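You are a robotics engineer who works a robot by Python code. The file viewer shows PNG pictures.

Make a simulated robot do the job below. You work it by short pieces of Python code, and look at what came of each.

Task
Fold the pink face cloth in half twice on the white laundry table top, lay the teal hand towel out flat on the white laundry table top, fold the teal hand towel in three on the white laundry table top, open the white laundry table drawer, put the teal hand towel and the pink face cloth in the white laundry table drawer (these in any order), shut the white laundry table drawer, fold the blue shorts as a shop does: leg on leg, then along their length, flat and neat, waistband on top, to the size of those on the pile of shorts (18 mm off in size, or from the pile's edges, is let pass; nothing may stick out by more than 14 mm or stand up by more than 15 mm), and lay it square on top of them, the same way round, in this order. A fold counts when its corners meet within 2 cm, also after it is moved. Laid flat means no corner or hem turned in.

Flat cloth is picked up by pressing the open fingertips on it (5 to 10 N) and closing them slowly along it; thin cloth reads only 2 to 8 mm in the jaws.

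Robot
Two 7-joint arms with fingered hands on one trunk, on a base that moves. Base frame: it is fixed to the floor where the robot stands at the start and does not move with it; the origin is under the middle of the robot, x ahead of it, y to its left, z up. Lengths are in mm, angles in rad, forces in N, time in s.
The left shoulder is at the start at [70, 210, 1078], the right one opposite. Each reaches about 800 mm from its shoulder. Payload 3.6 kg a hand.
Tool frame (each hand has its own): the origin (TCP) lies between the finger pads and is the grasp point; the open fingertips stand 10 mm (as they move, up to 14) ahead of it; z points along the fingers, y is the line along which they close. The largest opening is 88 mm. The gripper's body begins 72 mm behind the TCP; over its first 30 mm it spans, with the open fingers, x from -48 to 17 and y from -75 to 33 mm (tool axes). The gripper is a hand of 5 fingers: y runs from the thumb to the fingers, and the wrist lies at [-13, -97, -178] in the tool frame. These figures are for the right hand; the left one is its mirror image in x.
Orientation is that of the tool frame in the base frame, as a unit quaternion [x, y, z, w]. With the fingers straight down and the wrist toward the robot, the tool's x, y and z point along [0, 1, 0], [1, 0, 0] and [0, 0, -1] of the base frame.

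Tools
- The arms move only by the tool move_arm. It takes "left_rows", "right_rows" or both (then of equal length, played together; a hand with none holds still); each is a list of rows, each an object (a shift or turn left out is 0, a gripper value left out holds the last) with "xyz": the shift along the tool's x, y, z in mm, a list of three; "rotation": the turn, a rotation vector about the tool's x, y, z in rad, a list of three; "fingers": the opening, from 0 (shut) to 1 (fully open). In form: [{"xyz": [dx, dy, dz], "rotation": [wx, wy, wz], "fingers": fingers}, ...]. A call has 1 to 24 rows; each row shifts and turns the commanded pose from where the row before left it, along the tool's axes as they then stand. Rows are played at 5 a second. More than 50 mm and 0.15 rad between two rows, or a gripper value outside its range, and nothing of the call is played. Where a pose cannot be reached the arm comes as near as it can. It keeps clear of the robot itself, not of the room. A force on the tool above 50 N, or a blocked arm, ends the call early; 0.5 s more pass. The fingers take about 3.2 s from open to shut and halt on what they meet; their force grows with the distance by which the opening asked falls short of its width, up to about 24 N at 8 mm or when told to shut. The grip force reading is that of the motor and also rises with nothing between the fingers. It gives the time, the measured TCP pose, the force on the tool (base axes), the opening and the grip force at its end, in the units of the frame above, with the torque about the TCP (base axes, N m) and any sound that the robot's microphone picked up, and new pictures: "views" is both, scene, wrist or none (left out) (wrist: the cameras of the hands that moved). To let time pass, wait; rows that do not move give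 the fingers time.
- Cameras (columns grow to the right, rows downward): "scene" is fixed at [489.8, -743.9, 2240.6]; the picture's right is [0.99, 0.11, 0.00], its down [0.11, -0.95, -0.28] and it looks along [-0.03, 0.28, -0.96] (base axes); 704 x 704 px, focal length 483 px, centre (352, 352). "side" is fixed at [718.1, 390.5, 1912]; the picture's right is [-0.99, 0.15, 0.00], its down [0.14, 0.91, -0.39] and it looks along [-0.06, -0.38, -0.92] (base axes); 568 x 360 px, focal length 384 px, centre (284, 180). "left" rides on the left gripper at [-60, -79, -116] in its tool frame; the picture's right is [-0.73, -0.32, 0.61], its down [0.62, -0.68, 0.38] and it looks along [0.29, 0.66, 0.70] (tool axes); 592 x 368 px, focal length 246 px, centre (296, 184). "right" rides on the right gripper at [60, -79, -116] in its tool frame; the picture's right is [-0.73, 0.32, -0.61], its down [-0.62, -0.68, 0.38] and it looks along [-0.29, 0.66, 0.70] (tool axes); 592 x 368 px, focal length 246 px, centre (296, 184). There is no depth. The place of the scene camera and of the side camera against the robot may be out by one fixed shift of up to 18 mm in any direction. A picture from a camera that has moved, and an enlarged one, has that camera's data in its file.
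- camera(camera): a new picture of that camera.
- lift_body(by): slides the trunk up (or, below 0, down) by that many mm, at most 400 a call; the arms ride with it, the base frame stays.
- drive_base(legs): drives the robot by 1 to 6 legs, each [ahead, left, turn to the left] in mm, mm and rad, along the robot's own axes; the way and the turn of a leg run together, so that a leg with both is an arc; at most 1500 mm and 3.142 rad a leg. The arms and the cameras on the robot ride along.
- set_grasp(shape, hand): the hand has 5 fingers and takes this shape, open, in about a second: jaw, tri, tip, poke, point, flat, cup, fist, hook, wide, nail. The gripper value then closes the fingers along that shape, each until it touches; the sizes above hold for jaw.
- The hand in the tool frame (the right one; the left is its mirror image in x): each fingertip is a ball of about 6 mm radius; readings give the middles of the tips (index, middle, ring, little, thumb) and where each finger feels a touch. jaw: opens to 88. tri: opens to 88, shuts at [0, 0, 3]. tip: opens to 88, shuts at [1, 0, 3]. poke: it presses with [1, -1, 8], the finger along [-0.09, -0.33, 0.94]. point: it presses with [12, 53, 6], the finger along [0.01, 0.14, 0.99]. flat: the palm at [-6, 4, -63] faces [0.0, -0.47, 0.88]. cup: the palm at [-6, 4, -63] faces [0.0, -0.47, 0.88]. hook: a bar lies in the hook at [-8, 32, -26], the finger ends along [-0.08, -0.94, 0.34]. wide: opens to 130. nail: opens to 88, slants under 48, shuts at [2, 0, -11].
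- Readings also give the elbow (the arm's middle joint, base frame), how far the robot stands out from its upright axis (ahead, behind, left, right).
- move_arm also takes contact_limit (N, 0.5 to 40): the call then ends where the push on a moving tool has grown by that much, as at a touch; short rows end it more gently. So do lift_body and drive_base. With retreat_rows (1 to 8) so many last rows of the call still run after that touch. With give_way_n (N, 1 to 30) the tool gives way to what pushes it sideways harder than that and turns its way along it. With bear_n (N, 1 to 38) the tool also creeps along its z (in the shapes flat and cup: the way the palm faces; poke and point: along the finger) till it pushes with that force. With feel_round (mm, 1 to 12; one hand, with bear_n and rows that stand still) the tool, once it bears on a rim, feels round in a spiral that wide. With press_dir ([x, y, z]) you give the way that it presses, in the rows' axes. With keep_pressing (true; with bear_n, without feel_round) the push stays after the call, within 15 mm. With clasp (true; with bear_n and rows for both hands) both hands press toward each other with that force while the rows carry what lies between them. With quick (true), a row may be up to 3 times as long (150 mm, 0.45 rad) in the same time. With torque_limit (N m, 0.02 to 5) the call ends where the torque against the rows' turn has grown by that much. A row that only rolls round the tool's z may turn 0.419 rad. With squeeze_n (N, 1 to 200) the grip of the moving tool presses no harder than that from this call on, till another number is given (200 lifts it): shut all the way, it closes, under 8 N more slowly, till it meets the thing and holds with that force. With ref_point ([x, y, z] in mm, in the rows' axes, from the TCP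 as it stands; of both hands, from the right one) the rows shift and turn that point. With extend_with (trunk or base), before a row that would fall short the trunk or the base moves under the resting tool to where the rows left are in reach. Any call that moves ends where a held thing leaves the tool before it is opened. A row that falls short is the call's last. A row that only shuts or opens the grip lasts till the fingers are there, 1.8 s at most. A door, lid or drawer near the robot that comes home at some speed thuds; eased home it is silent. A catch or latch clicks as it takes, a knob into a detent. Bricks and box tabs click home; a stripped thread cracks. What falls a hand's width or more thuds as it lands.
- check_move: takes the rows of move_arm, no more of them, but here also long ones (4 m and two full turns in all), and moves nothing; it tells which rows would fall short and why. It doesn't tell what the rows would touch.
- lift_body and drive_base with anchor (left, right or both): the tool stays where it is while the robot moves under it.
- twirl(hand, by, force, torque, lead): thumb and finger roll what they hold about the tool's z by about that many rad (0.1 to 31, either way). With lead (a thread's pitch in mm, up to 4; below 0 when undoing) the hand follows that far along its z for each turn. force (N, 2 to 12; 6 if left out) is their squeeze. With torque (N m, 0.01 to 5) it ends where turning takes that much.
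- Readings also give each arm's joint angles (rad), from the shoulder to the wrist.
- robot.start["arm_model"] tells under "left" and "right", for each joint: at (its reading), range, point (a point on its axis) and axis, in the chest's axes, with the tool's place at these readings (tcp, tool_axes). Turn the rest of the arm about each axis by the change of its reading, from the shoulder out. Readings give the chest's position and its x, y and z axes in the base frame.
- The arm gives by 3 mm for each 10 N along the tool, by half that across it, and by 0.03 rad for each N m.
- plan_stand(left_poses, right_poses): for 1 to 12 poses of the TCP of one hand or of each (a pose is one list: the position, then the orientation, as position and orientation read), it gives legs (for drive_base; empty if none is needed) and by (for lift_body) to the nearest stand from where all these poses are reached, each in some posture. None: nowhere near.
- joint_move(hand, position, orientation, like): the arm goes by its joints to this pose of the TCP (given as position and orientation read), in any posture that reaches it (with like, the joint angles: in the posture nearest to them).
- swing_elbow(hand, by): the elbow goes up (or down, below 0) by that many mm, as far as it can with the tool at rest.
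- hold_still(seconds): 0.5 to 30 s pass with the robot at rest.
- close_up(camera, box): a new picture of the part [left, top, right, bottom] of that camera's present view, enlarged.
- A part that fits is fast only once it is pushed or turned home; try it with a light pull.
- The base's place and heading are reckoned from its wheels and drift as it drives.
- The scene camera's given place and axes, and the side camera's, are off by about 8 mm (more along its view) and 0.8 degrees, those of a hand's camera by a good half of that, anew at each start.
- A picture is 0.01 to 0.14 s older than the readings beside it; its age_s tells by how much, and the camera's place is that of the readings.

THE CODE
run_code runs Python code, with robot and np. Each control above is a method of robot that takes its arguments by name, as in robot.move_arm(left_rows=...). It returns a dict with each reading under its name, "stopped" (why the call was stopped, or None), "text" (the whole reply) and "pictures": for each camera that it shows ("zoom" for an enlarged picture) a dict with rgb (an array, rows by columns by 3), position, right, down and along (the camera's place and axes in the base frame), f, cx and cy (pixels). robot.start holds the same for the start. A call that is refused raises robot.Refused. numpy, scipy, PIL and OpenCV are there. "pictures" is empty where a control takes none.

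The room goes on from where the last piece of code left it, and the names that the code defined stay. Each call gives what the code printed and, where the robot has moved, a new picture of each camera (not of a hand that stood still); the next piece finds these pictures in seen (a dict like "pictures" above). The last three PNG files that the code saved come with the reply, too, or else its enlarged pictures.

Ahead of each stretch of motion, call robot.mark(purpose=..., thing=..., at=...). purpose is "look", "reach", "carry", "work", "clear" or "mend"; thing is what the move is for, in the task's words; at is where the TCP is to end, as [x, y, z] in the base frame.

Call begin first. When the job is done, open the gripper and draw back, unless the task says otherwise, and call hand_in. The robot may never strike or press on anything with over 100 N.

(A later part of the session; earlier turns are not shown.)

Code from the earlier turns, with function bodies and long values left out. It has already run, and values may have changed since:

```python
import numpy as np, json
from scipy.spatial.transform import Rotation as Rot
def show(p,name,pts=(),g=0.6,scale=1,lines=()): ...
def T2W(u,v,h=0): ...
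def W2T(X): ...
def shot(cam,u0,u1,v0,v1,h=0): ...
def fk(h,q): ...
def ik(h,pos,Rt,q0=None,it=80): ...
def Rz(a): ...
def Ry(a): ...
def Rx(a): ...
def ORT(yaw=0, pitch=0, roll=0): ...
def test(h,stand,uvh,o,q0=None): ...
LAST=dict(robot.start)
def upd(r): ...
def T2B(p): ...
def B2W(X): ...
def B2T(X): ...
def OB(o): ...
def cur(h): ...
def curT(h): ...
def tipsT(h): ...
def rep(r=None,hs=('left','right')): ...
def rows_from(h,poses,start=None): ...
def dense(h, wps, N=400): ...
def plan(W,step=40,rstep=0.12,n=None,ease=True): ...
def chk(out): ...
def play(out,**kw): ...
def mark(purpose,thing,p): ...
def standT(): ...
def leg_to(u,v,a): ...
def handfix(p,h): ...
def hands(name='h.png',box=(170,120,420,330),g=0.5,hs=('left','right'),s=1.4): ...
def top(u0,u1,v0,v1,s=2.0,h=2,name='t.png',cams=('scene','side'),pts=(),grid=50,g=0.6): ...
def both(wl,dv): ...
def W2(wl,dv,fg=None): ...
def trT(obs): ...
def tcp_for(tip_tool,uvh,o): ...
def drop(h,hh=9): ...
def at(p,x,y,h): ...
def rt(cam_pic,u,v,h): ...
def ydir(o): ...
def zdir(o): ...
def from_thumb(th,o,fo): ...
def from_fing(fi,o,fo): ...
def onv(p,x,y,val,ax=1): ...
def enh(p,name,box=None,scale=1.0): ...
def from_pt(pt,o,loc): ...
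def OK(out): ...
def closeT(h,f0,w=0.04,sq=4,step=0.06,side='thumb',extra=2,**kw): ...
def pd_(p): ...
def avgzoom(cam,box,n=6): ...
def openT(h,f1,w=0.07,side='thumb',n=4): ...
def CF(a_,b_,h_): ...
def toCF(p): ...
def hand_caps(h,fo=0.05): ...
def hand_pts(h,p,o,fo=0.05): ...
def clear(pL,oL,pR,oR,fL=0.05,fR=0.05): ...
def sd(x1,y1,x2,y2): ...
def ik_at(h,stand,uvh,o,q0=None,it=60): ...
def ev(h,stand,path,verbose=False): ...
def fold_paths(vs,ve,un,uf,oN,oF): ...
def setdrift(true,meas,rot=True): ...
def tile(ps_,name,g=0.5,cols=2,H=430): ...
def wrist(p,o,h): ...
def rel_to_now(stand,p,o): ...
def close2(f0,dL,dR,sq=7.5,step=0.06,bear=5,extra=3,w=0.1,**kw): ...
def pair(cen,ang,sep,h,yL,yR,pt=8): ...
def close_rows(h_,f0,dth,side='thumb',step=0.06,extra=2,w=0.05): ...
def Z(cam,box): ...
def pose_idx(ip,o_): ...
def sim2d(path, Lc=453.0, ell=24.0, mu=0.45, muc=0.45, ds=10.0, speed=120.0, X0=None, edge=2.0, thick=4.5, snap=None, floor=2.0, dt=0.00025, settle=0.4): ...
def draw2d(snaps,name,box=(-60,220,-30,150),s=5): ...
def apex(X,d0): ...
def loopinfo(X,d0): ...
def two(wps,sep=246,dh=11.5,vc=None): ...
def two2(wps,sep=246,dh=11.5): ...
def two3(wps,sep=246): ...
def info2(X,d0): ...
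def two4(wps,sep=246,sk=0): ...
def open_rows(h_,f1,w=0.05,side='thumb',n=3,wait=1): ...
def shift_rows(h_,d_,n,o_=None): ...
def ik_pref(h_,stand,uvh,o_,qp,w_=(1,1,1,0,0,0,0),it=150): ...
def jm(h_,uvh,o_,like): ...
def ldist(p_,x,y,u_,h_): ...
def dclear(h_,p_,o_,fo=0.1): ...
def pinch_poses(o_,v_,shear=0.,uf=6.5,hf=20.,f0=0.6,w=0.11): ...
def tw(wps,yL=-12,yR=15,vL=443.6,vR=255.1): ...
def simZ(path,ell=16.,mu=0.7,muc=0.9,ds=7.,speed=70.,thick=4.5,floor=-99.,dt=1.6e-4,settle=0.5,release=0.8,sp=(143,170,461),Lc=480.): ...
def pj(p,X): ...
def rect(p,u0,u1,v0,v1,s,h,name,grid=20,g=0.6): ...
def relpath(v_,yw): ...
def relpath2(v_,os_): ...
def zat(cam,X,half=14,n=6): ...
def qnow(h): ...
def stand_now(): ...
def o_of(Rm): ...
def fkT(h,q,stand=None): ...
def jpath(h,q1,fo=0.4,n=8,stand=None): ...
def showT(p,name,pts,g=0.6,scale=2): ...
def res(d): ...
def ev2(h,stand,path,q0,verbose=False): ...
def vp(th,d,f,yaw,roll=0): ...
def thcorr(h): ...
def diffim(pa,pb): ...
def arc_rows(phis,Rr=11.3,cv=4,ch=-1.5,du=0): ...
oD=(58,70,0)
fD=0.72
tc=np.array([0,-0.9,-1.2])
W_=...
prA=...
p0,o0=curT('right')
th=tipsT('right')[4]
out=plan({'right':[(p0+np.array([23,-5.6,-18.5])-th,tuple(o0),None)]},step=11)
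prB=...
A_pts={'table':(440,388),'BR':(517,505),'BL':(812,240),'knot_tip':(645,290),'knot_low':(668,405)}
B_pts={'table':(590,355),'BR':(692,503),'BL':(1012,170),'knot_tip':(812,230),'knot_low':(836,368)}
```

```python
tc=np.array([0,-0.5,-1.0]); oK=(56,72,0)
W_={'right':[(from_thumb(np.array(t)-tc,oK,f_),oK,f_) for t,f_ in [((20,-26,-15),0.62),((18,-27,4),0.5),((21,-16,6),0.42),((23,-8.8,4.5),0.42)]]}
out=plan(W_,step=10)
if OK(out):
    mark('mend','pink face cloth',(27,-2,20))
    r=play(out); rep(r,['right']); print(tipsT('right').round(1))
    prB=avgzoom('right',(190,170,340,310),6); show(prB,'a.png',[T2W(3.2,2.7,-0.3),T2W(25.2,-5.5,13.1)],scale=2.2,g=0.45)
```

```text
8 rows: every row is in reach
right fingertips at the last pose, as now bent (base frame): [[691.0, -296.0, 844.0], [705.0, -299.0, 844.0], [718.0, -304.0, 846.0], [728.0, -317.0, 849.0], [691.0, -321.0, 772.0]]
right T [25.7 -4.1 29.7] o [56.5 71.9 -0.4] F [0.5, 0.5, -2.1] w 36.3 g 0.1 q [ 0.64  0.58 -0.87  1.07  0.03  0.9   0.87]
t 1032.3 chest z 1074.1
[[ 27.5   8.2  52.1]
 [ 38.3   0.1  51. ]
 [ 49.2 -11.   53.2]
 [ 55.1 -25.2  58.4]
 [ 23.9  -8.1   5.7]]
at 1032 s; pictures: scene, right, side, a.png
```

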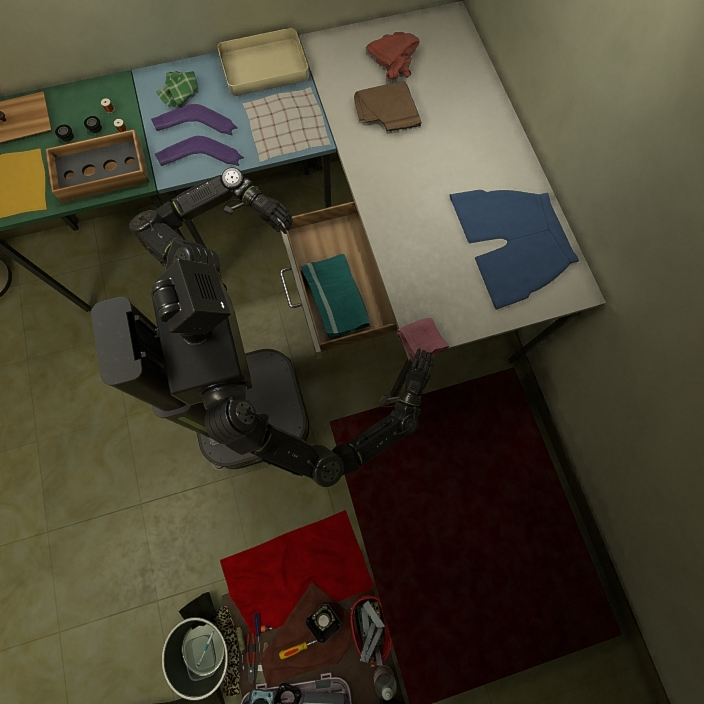

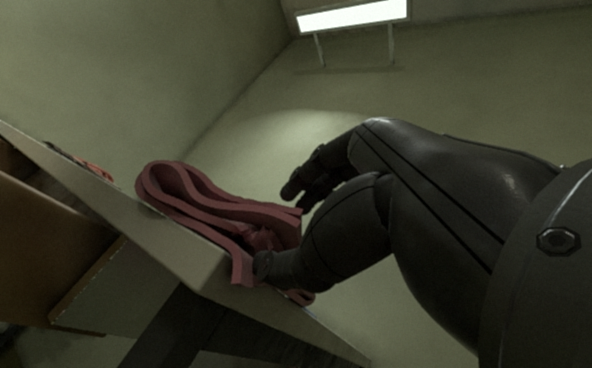

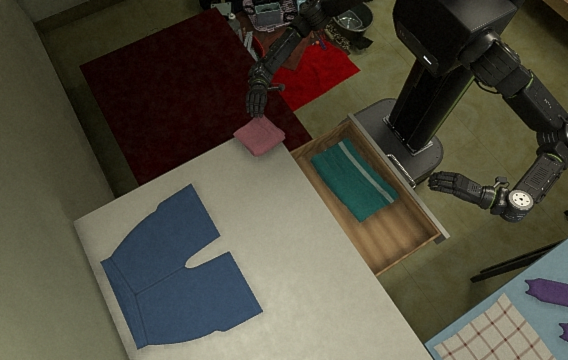

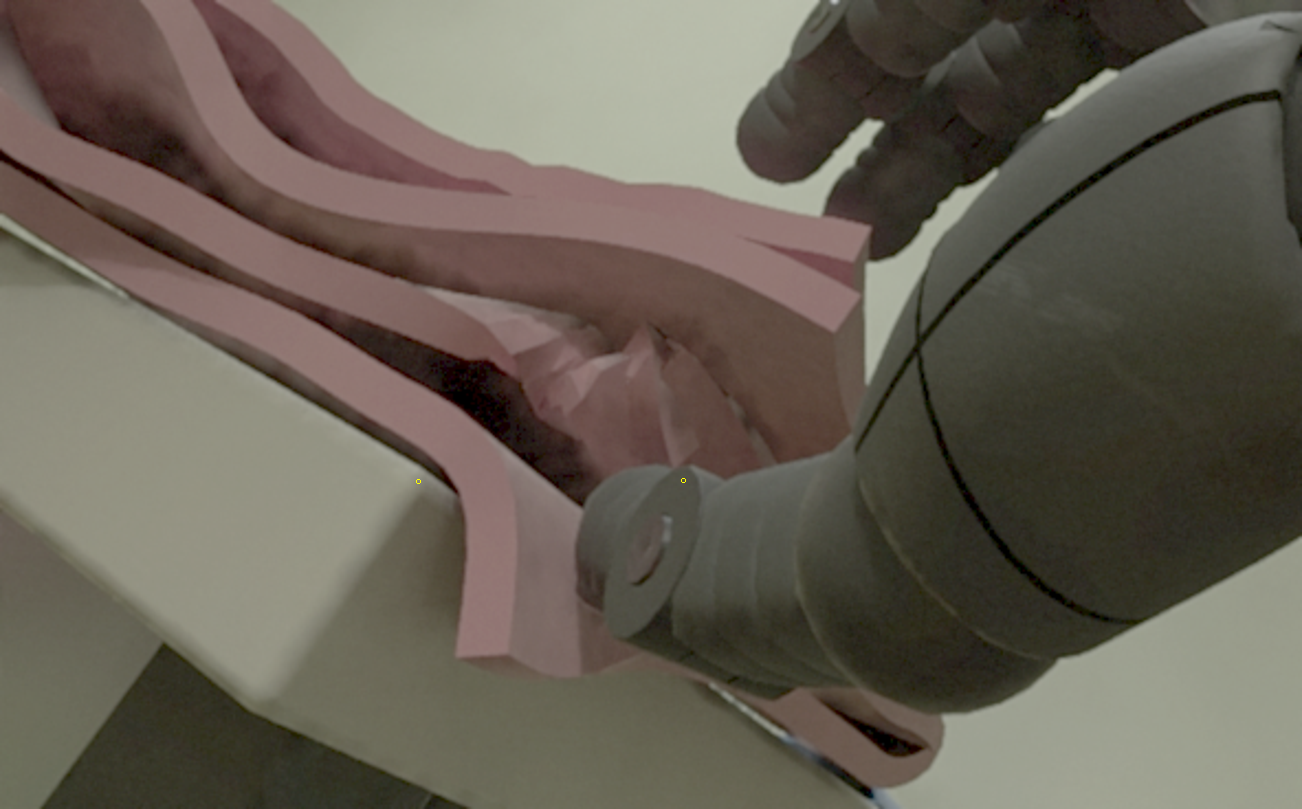

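```python
rows=close_rows('right',0.42,(1.5,3,5),side='thumb',step=0.06,extra=4,w=0.15)
r=play({'right_rows':rows},squeeze_n=4); rep(r,['right']); print(tipsT('right').round(1))
prB=avgzoom('right',(190,170,340,310),6); show(prB,'a.png',[T2W(3.2,2.7,-0.3)],scale=2.2,g=0.45)
```

```text
right T [25.4 -4.1 23.5] o [56.5 71.9 -0.4] F [0.3, -0.2, -1.8] w 13.8 g 4.0 q [ 0.64  0.57 -0.87  1.05  0.03  0.91  0.86]
t 1035.0 chest z 1074.1
[[ 25.1   3.9  33.7]
 [ 36.4  -3.6  33.6]
 [ 45.7 -14.8  31.1]
 [ 51.1 -29.6  35. ]
 [ 24.3  -5.6  15. ]]
at 1035 s; pictures: scene, right, side, a.png
```

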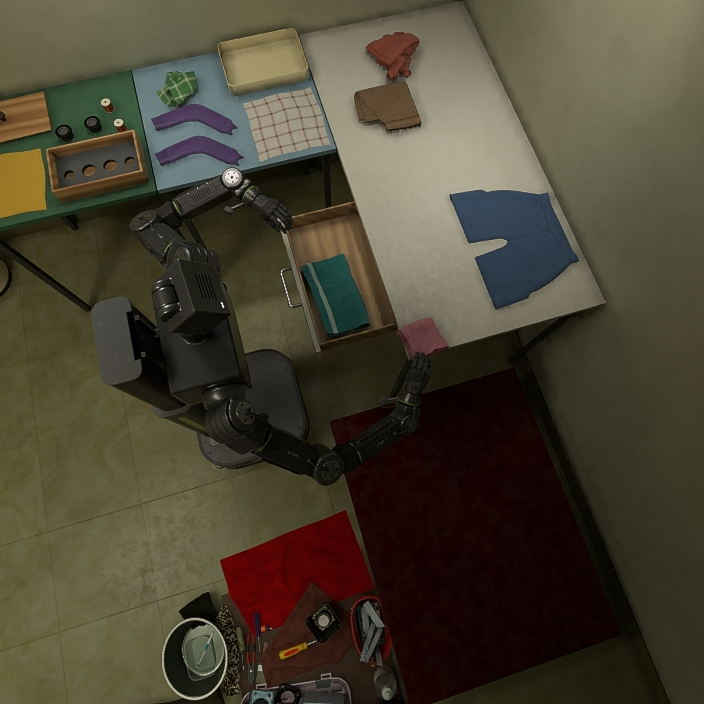

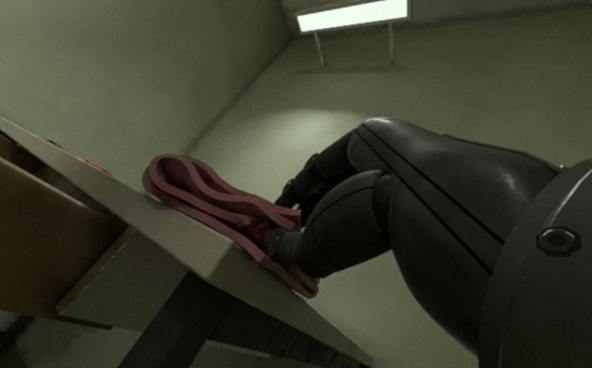

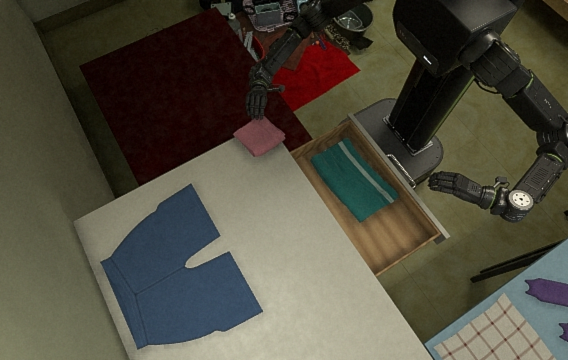

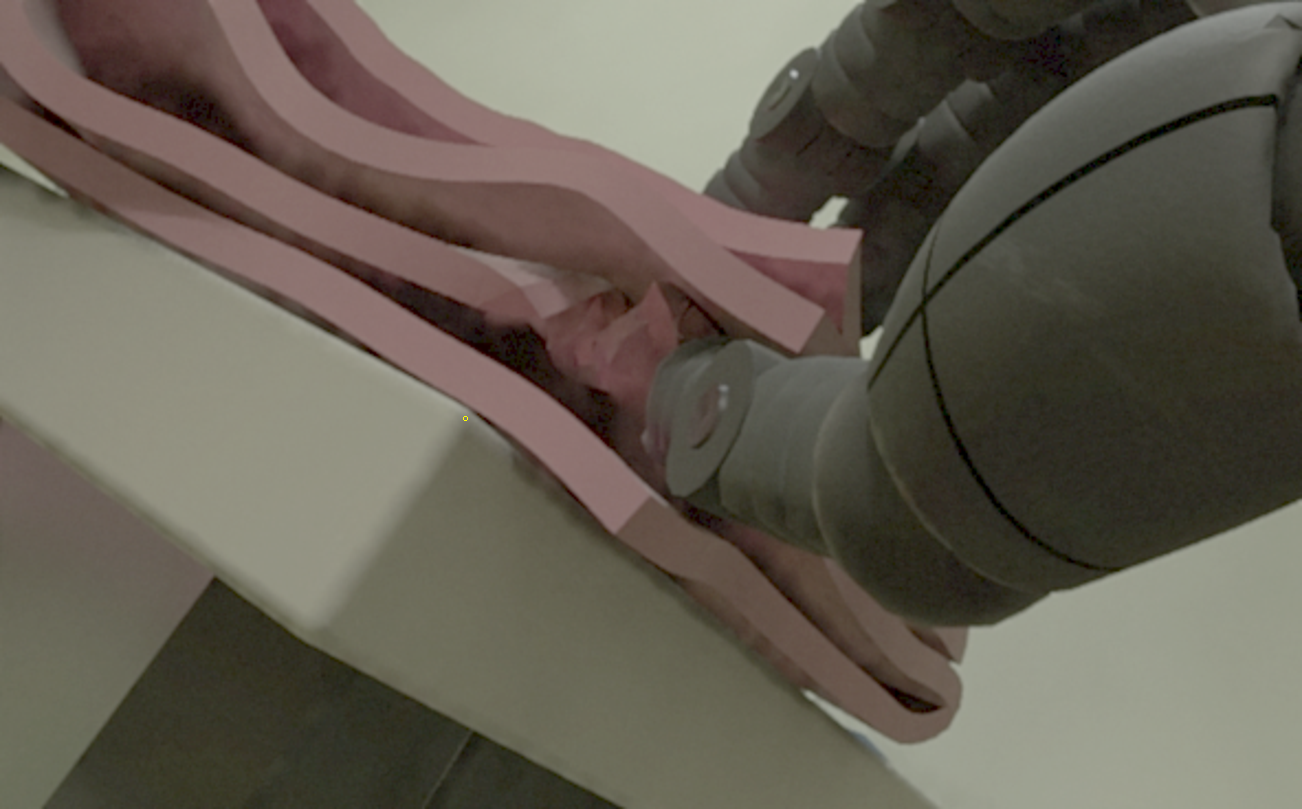

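```python
th=tipsT('right')[4]; p0,o0=curT('right'); Rm0=ORT(*o0)
pin=th+Rm0@np.array([0,6.3,0])   # contact on the thumb pad
loc=Rm0.T@(p0-pin)
def pose_pin(P_,o): return np.array(P_)+ORT(*o)@loc
k1=avgzoom('side',(228,103,292,159),4); k0=avgzoom('scene',(390,308,455,368),4)
W_={'right':[(pose_pin(pin+[-1,-1,12],(55,66,0)),(55,66,0),None),(pose_pin(pin+[-6,-6,18],(54,58,0)),(54,58,0),None),(pose_pin(pin+[-8,-8,8],(54,54,0)),(54,54,0),None)]}
out=plan(W_,step=8,rstep=0.08)
if OK(out):
    r=play(out); rep(r,['right']); print(tipsT('right').round(1))
    prB=avgzoom('right',(170,140,340,310),6); show(prB,'a.png',[T2W(3.2,2.7,-0.3)],scale=2.2,g=0.45)
    k2=avgzoom('side',(228,103,292,159),4); k3=avgzoom('scene',(390,308,455,368),4)
    tile([{'rgb':diffim(k1,k2)},{'rgb':diffim(k0,k3)}],'b.png',H=700,g=1)
```

```text
7 rows: every row is in reach
right fingertips at the last pose, as now bent (base frame): [[686.0, -311.0, 819.0], [699.0, -314.0, 819.0], [712.0, -322.0, 818.0], [723.0, -332.0, 824.0], [687.0, -325.0, 804.0]]
right T [ 18.  -11.3  31.6] o [53.7 54.   0.4] F [0.4, 0.0, -1.7] w 6.9 g 4.3 q [ 0.75  0.8  -1.06  1.38 -0.07  0.51  1.09]
t 1037.0 chest z 1074.1
[[ 18.4  -1.5  36.8]
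 [ 30.3  -9.9  37.4]
 [ 38.5 -22.1  35.4]
 [ 44.8 -36.7  42.5]
 [ 15.3 -13.9  22.8]]
at 1037 s; pictures: scene, right, side, a.png, b.png
```

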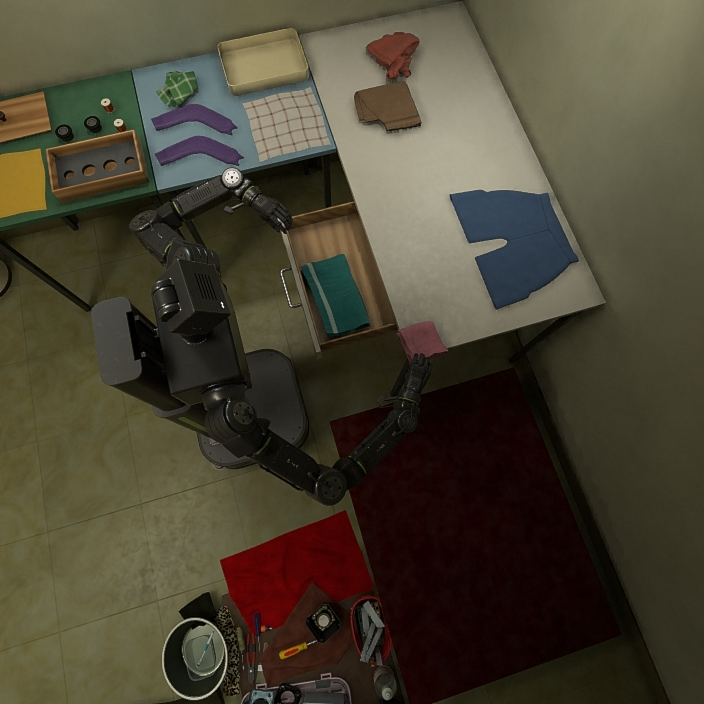

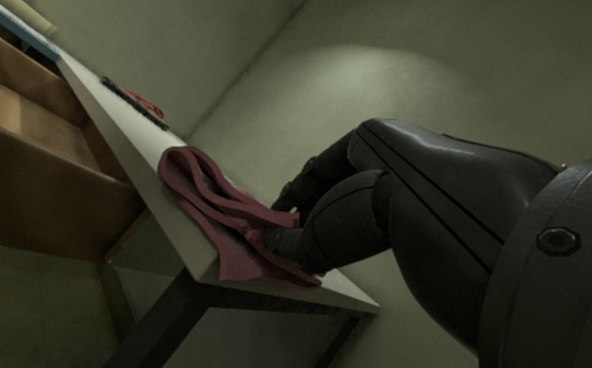

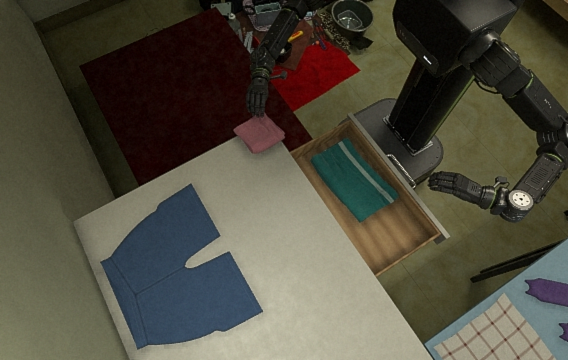

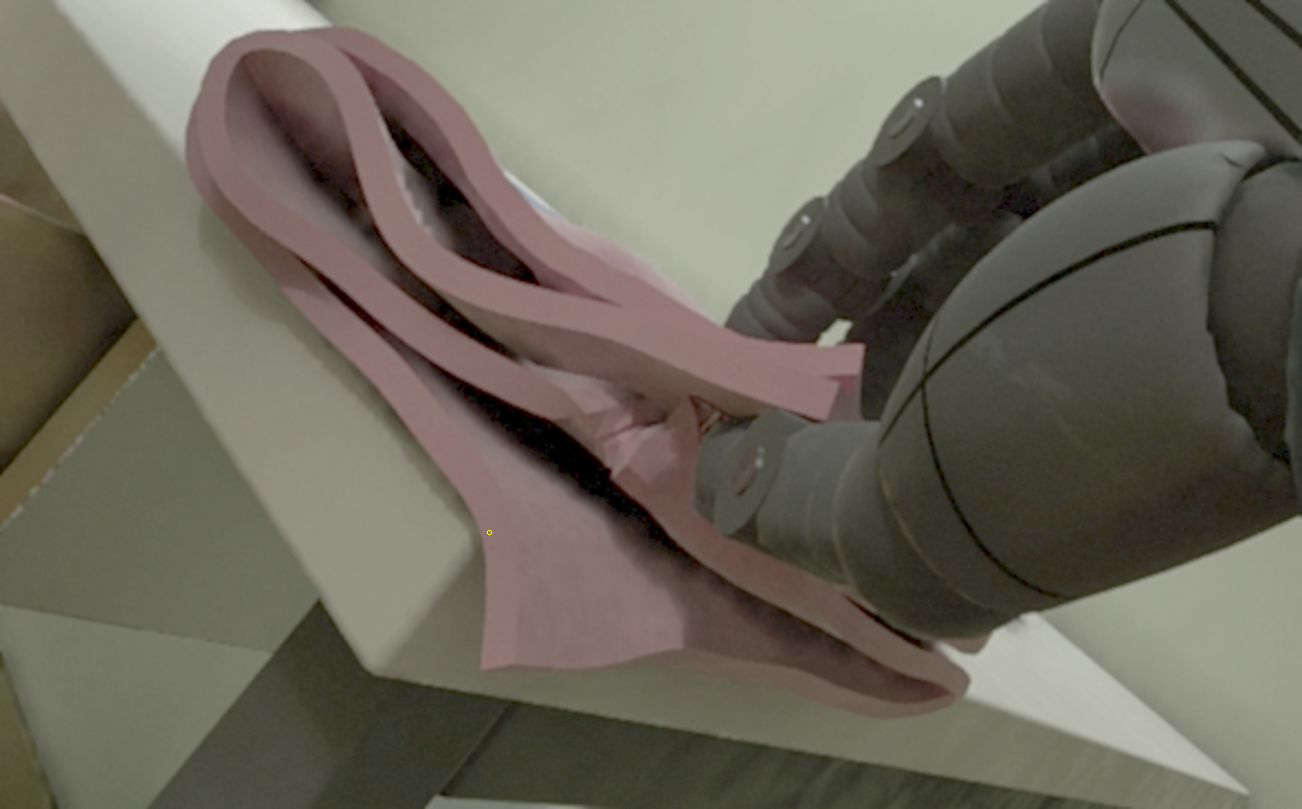

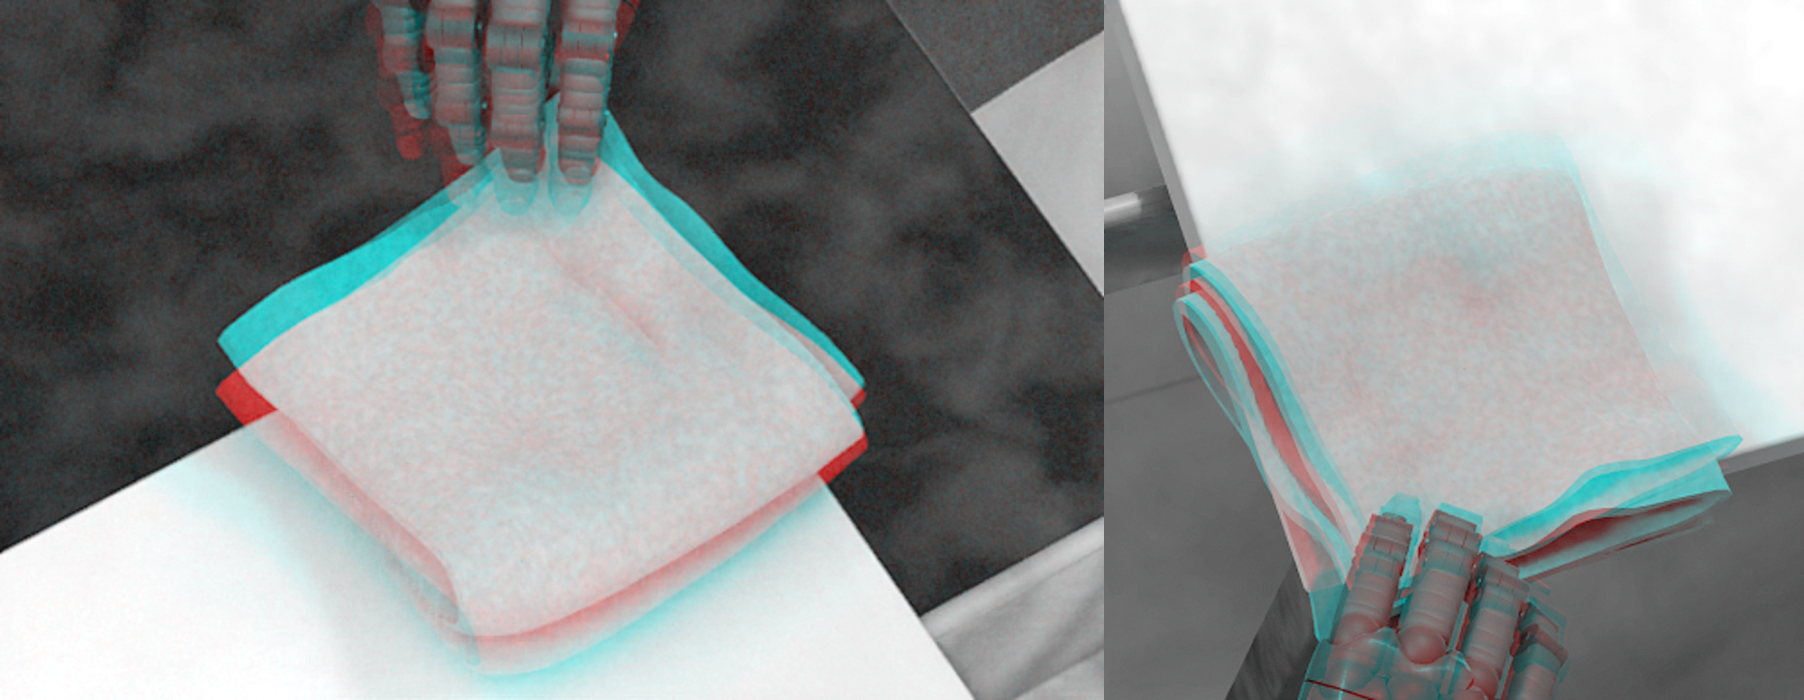

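```python
th=tipsT('right')[4]; oK=(54,60,0); tc=np.array([0,-0.5,-1.0])
r=play({'right_rows':shift_rows('right',(0,0,-7),2)+open_rows('right',0.3,w=0.08,side='thumb',n=3,wait=0)})
W_={'right':[(from_thumb(np.array(t)-tc,oK,f_),oK,f_) for t,f_ in [((13,-18,8),0.45),((3,-38,5),0.6),((0,-46,-10),0.72)]]}
out=plan(W_,step=10)
if OK(out):
    r=play(out); rep(r,['right']); print(tipsT('right').round(1))
    prA=avgzoom('right',(170,150,340,300),6); show(prA,'a.png',[T2W(3.2,2.7,-0.3)],scale=2.2,g=0.45)
    k3=avgzoom('scene',(395,325,440,370),6); k2=avgzoom('side',(240,103,285,140),6); tile([k3,k2],'b.png',H=700)
```

```text
6 rows: every row is in reach
right fingertips at the last pose, as now bent (base frame): [[687.0, -330.0, 820.0], [701.0, -333.0, 820.0], [714.0, -339.0, 823.0], [725.0, -350.0, 828.0], [688.0, -351.0, 787.0]]
right T [  9.9 -31.4  25.2] o [54.  60.2  0.1] F [0.6, 0.2, -1.9] w 62.1 g 0.2 q [ 0.64  0.78 -0.94  1.31 -0.02  0.66  0.98]
t 1040.3 chest z 1074.1
[[ 18.  -11.   55.4]
 [ 30.9 -20.5  56.9]
 [ 39.6 -29.5  58.4]
 [ 43.3 -44.7  63.4]
 [  0.1 -45.7  -8.4]]
at 1040 s; pictures: scene, right, side, a.png, b.png
```

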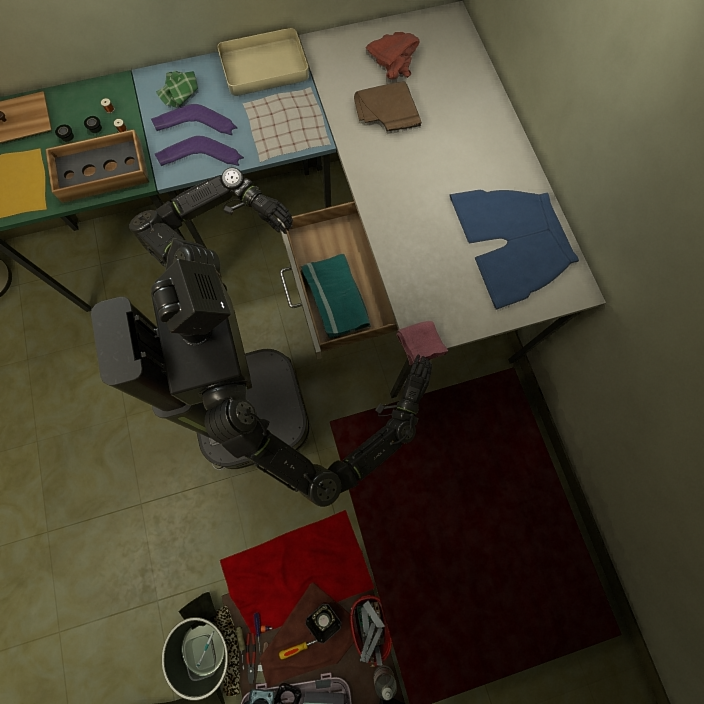

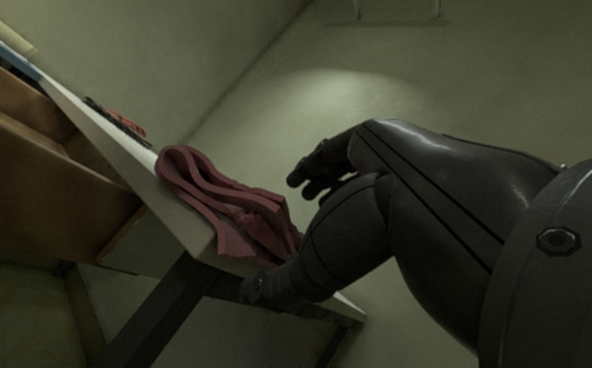

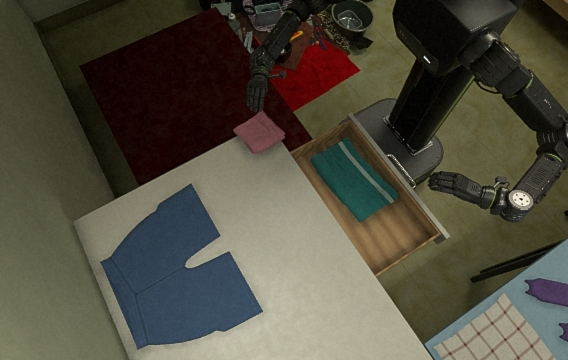

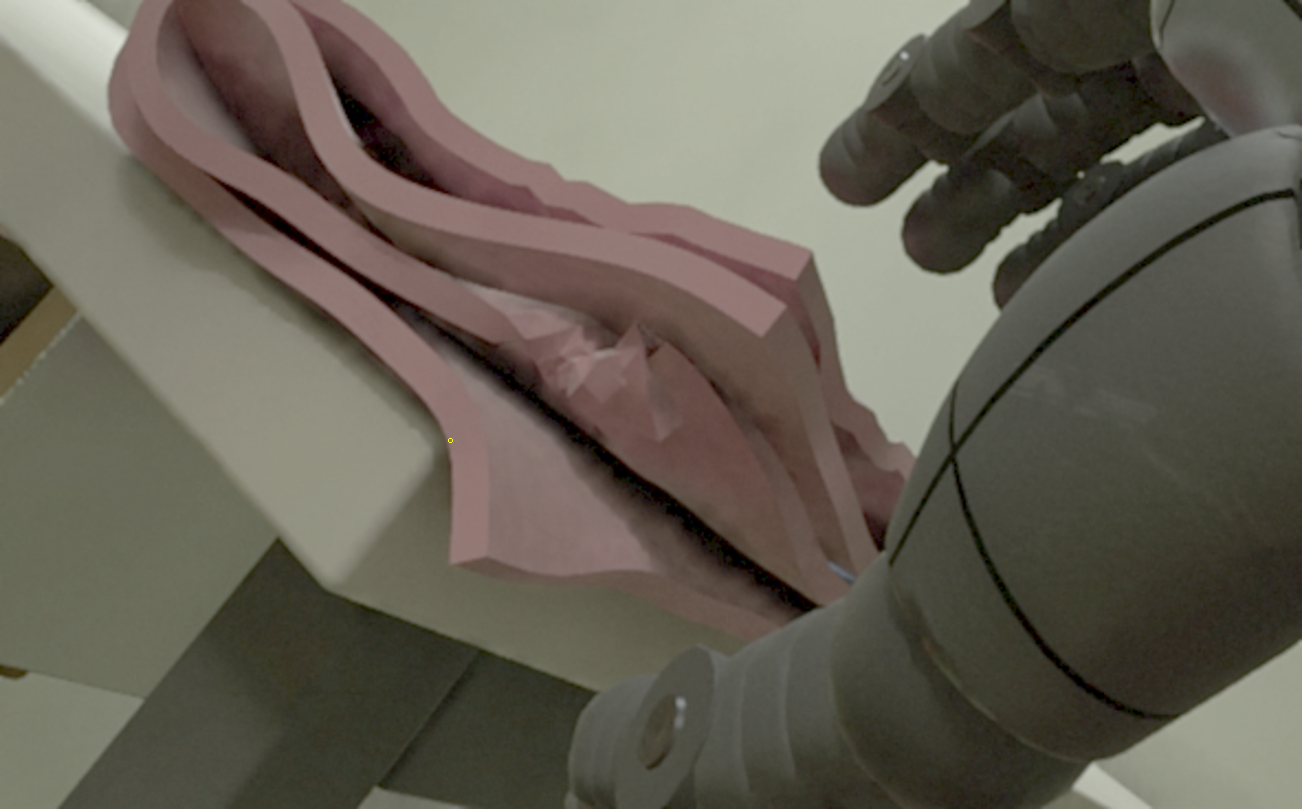

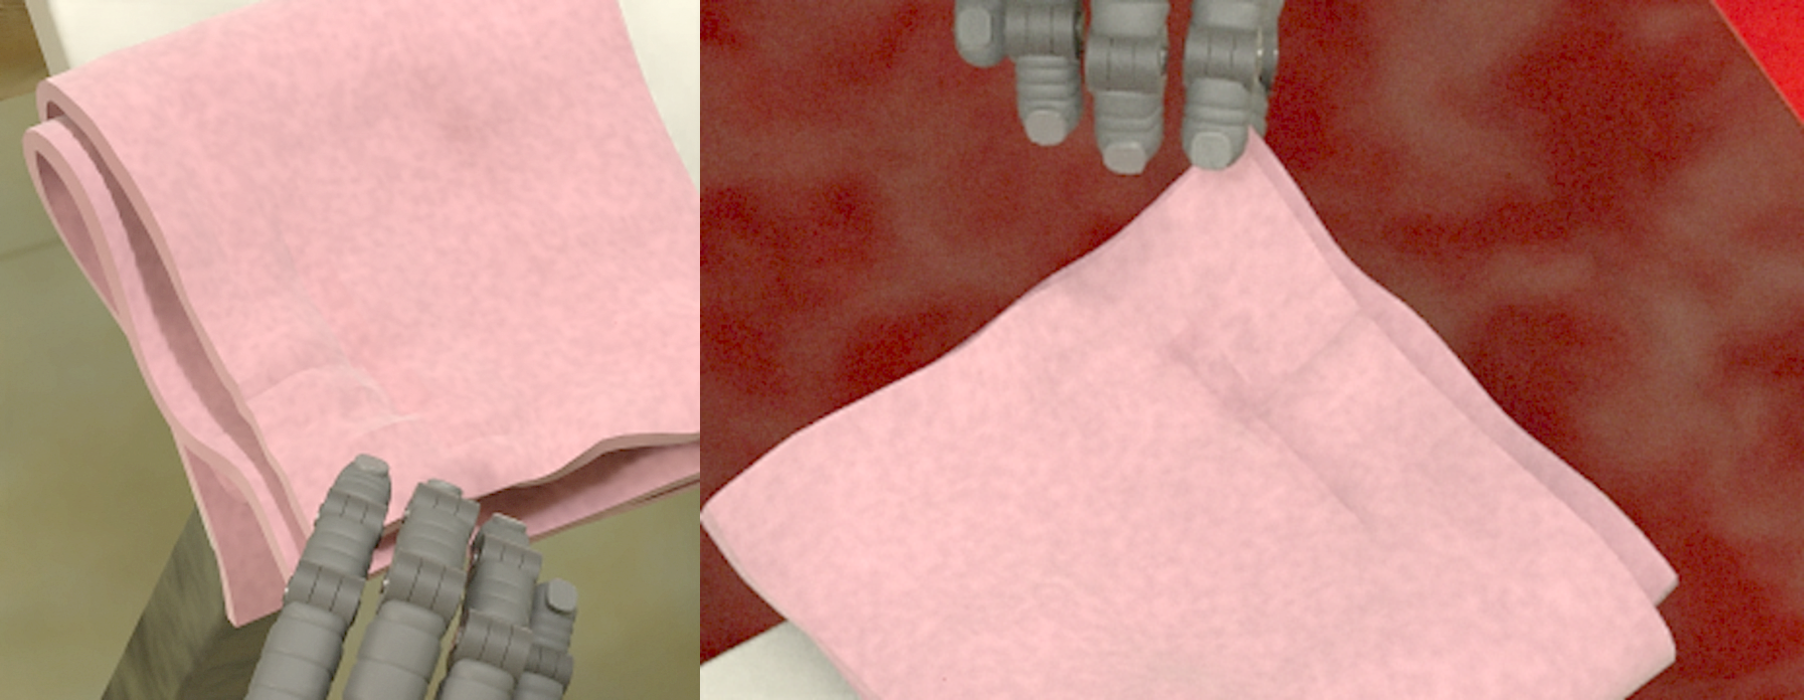

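```python
print('BR',trT([(prA,470/2.2,560/2.2),(k3,234*704/700,625*704/700)]))
print('TL',trT([(prA,773/2.2,320/2.2),(k2,550*360/700,125*360/700)]))
oK=(52,58,0)
W_={'right':[(from_thumb(np.array(t)-tc,oK,f_),oK,f_) for t,f_ in [((4,-38,-21),0.8),((14,-14,-22),0.8)]]}
out=plan(W_,step=12)
if OK(out):
    mark('reach','pink face cloth',(24,2,15))
    r=play(out); rep(r,['right']); print(tipsT('right').round(1))
    prB=avgzoom('right',(170,165,340,315),6); show(prB,'a.png',[T2W(3.2,2.7,-0.3)],scale=2.2,g=0.45)
```

```text
BR (array([ -3. , -17.5,  -6.7]), [1.2, 1.2])
TL (array([  3.8, -24.5,  31.6]), [0.6, 0.6])
5 rows: every row is in reach
right fingertips at the last pose, as now bent (base frame): [[693.0, -283.0, 825.0], [707.0, -287.0, 826.0], [719.0, -293.0, 828.0], [728.0, -305.0, 833.0], [687.0, -324.0, 762.0]]
right T [27.   1.4 15.6] o [52.  58.  -0.2] F [0.7, -0.3, -1.2] w 70.2 g 0.0 q [ 0.67  0.7  -0.96  1.29 -0.04  0.55  0.96]
t 1041.7 chest z 1074.1
[[ 37.4  23.   48.7]
 [ 49.9  14.4  49.2]
 [ 58.3   4.4  50.3]
 [ 62.6 -12.2  58.1]
 [ 14.7 -15.  -21.3]]
at 1042 s; pictures: scene, right, side, a.png
```

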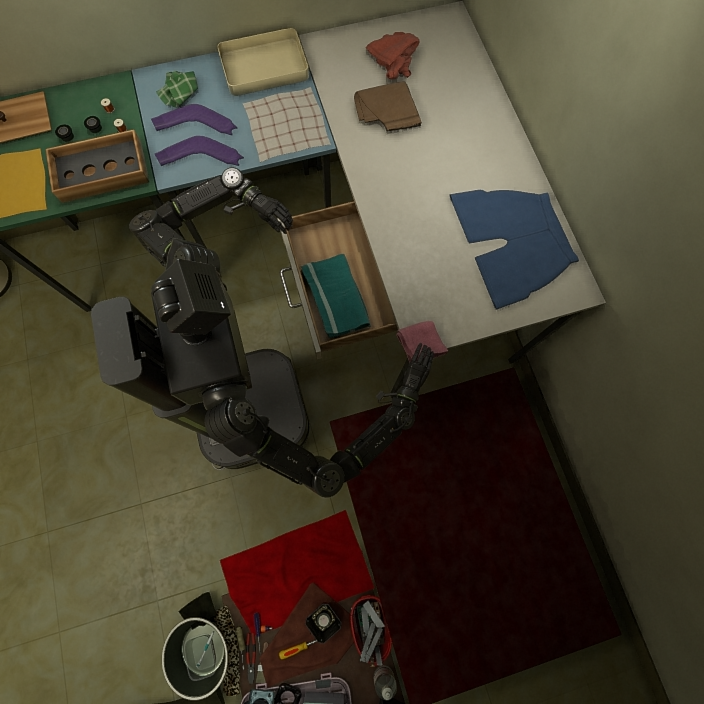

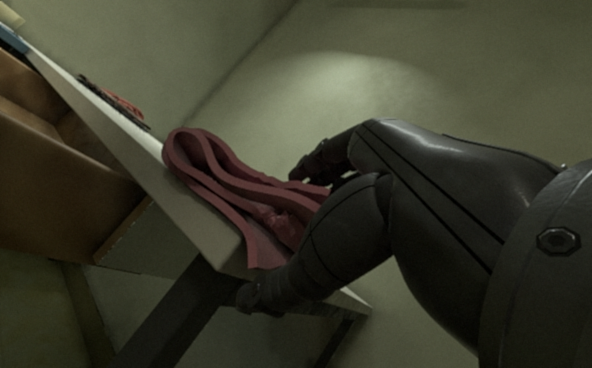

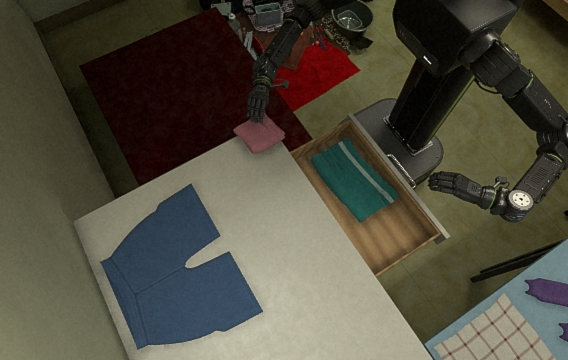

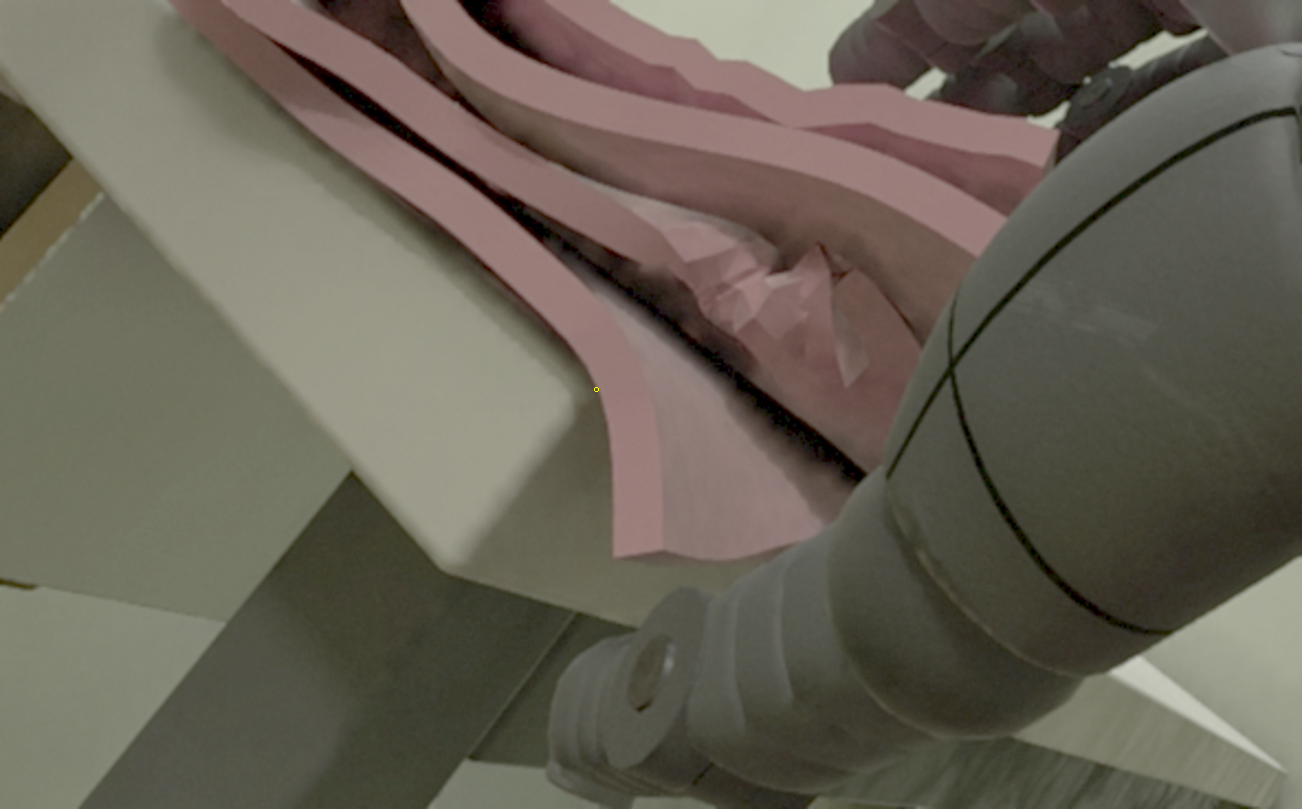

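```python
A_pts={'table':(435,455),'BR':(470,560),'BL':(803,265),'knot_tip':(637,323),'knot_low':(660,440)}
B_pts={'table':(573,400),'BR':(638,554),'BL':(1052,150),'knot_tip':(819,243),'knot_low':(848,387)}
for k_ in A_pts:
    print(k_,trT([(prA,A_pts[k_][0]/2.2,A_pts[k_][1]/2.2),(prB,B_pts[k_][0]/2.2,B_pts[k_][1]/2.2)]))
print(prB['position'], W2T(np.array(prA['position'])),W2T(np.array(prB['position'])))
```

```text
table (array([ 6.9,  6.8, -3.1]), [0.2, 0.2])
BR (array([  0.2, -13.2,  -7.5]), [0.0, 0.0])
BL (array([  5.5, -20.5,  40.1]), [1.5, 1.5])
knot_tip (array([10.8, -2.4, 23.1]), [0.1, 0.1])
knot_low (array([ 17.3, -10.9,  13.7]), [0.1, 0.1])
[ 604.792 -417.396  792.96 ] [-113.575 -110.408   17.487] [-99.812 -72.463  12.96 ]
at 1042 s; pictures: none, as the robot has not moved
```

```python
def tf_pose(th,fg,yaw):
    th=np.array(th,float); d=np.array(fg,float)-th; hd=d[0]*np.cos(np.radians(yaw))+d[1]*np.sin(np.radians(yaw))
    pt=np.degrees(np.arctan2(d[2],hd)); f_=(np.hypot(hd,d[2])-13)/88; o=(yaw,float(pt),0)
    return from_thumb(th-tc,o,f_),o,float(f_)
seq=[((10,-13,-21),(29,8,52),48),((7,-11,-18),(26,6,51),46),((7,-11,-13),(26,5,48),45),((9.5,-10,-7.5),(26,4,45),45),((12,-9,-2),(26,4,43),46),((14.5,-8,2.5),(26,4,41),47),((16.5,-7,6),(26,4,38),48)]
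ps=[tf_pose(*s) for s in seq]
for p in ps: print(p[0].round(1),np.round(p[1],1),round(p[2],2))
out={'right_rows':rows_from('right',[(T2B(p),OB(o),f_) for p,o,f_ in ps])}
# the fingers need 0.2 s for each 0.06 of opening: halve the rows
def refine(ps,k=2):
    res=[];p0,o0=curT('right');prev=(p0,np.array(o0),LAST['right_gripper_width']/88)
    for p,o,f_ in ps:
        n=max(1,int(np.ceil(abs(f_-prev[2])/0.062)))
        for j in range(1,n+1):
            t=j/n; res.append((T2B(prev[0]+(p-prev[0])*t),OB(tuple(prev[1]+(np.array(o)-prev[1])*t)),float(prev[2]+(f_-prev[2])*t)))
        prev=(p,np.array(o),f_)
    return res
out={'right_rows':rows_from('right',refine(ps))+[{'xyz':[0,0,0]}]}
if OK(out):
    r=play(out,squeeze_n=8); rep(r,['right']); print(tipsT('right').round(1))
    prB=avgzoom('right',(185,165,345,305),6); show(prB,'a.png',[T2W(3.2,2.7,-0.3)],scale=2.2,g=0.45)
    k3=avgzoom('scene',(395,325,440,370),6); show(k3,'b.png',g=0.5)
```

```text
[17.9 -3.7 17.4] [48.  68.8  0. ] 0.74
[14.2 -3.  18.4] [46.  69.8  0. ] 0.69
[14.1 -3.4 19.4] [45.  67.9  0. ] 0.6
[15.5 -3.5 20.7] [45.  67.7  0. ] 0.5
[17.  -3.3 22.5] [46. 67.  0.] 0.41
[18.6 -3.1 23.7] [47.  66.7  0. ] 0.33
[19.8 -2.8 24. ] [48.  65.6  0. ] 0.25
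13 rows: every row is in reach
right fingertips at the last pose, as now bent (base frame): [[688.0, -292.0, 840.0], [703.0, -297.0, 840.0], [714.0, -304.0, 841.0], [723.0, -319.0, 848.0], [682.0, -327.0, 765.0]]
Traceback (most recent call last):
  File "code503", line 20, in <module>
    r=play(out,squeeze_n=8); rep(r,['right']); print(tipsT('right').round(1))
  File "code9", line 91, in play
    r=upd(robot.move_arm(**{k:v[i:i+c] for k,v in out.items()},**kw))
          ~~~~~~~~~~~~~~^^^^^^^^^^^^^^^^^^^^^^^^^^^^^^^^^^^^^^^^^^^^
Refused: row 1 steps farther than a row can; nothing moved
at 1042 s; pictures: scene, side
```

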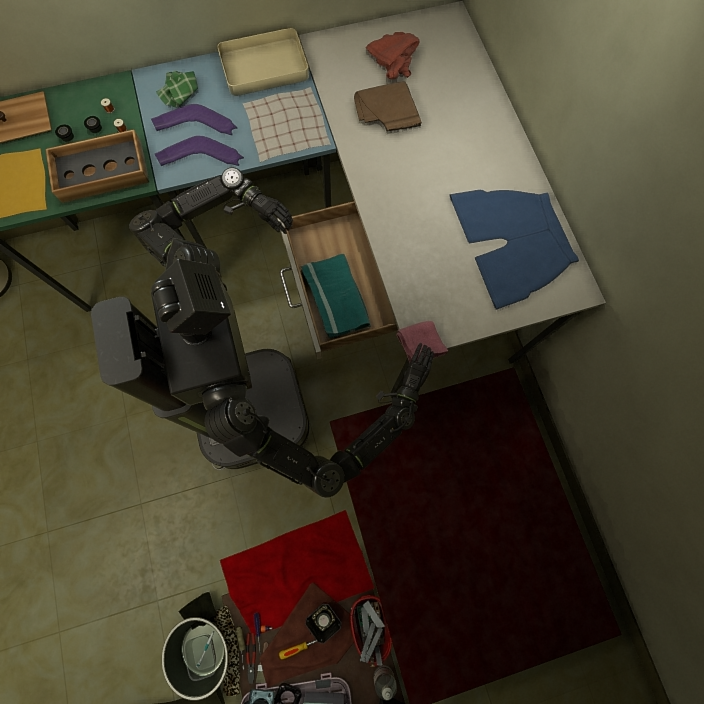

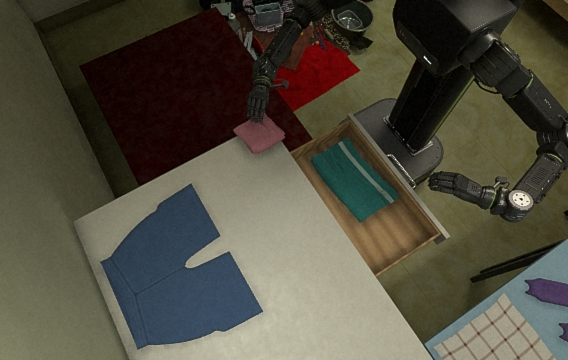

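```python
def refine(ps,h='right',df=0.062):
    res=[];p0,o0=curT(h);prev=(p0,np.array(o0),LAST[h+'_gripper_width']/88)
    for p,o,f_ in ps:
        ang=np.linalg.norm(Rot.from_matrix(ORT(*prev[1]).T@ORT(*o)).as_rotvec())
        n=max(1,int(np.ceil(abs(f_-prev[2])/df)),int(np.ceil(ang/0.1)),int(np.ceil(np.linalg.norm(p-prev[0])/40)))
        for j in range(1,n+1):
            t=j/n; res.append((T2B(prev[0]+(p-prev[0])*t),OB(tuple(prev[1]+(np.array(o)-prev[1])*t)),float(prev[2]+(f_-prev[2])*t)))
        prev=(p,np.array(o),f_)
    return res
out={'right_rows':rows_from('right',refine(ps))+[{'xyz':[0,0,0]}]}
if OK(out):
    r=play(out,squeeze_n=8); rep(r,['right']); print(tipsT('right').round(1))
    prB=avgzoom('right',(185,165,345,305),6); show(prB,'a.png',[T2W(3.2,2.7,-0.3)],scale=2.2,g=0.45)
    k3=avgzoom('scene',(395,325,440,370),6); show(k3,'b.png',g=0.5)
```

```text
15 rows: every row is in reach
right fingertips at the last pose, as now bent (base frame): [[688.0, -292.0, 840.0], [703.0, -297.0, 840.0], [714.0, -304.0, 841.0], [723.0, -319.0, 848.0], [682.0, -327.0, 765.0]]
right T [19.7 -2.5 24.4] o [47.8 65.6  0.2] F [0.2, -0.2, -2.4] w 21.0 g 3.4 q [ 0.53  0.65 -0.8   1.33  0.04  0.58  0.81]
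t 1045.2 chest z 1074.1
[[ 22.1   7.4  37.6]
 [ 33.6  -1.   38. ]
 [ 40.6 -14.1  36.1]
 [ 44.1 -28.9  41. ]
 [ 17.4  -5.1  10.4]]
at 1045 s; pictures: scene, right, side, a.png, b.png
```

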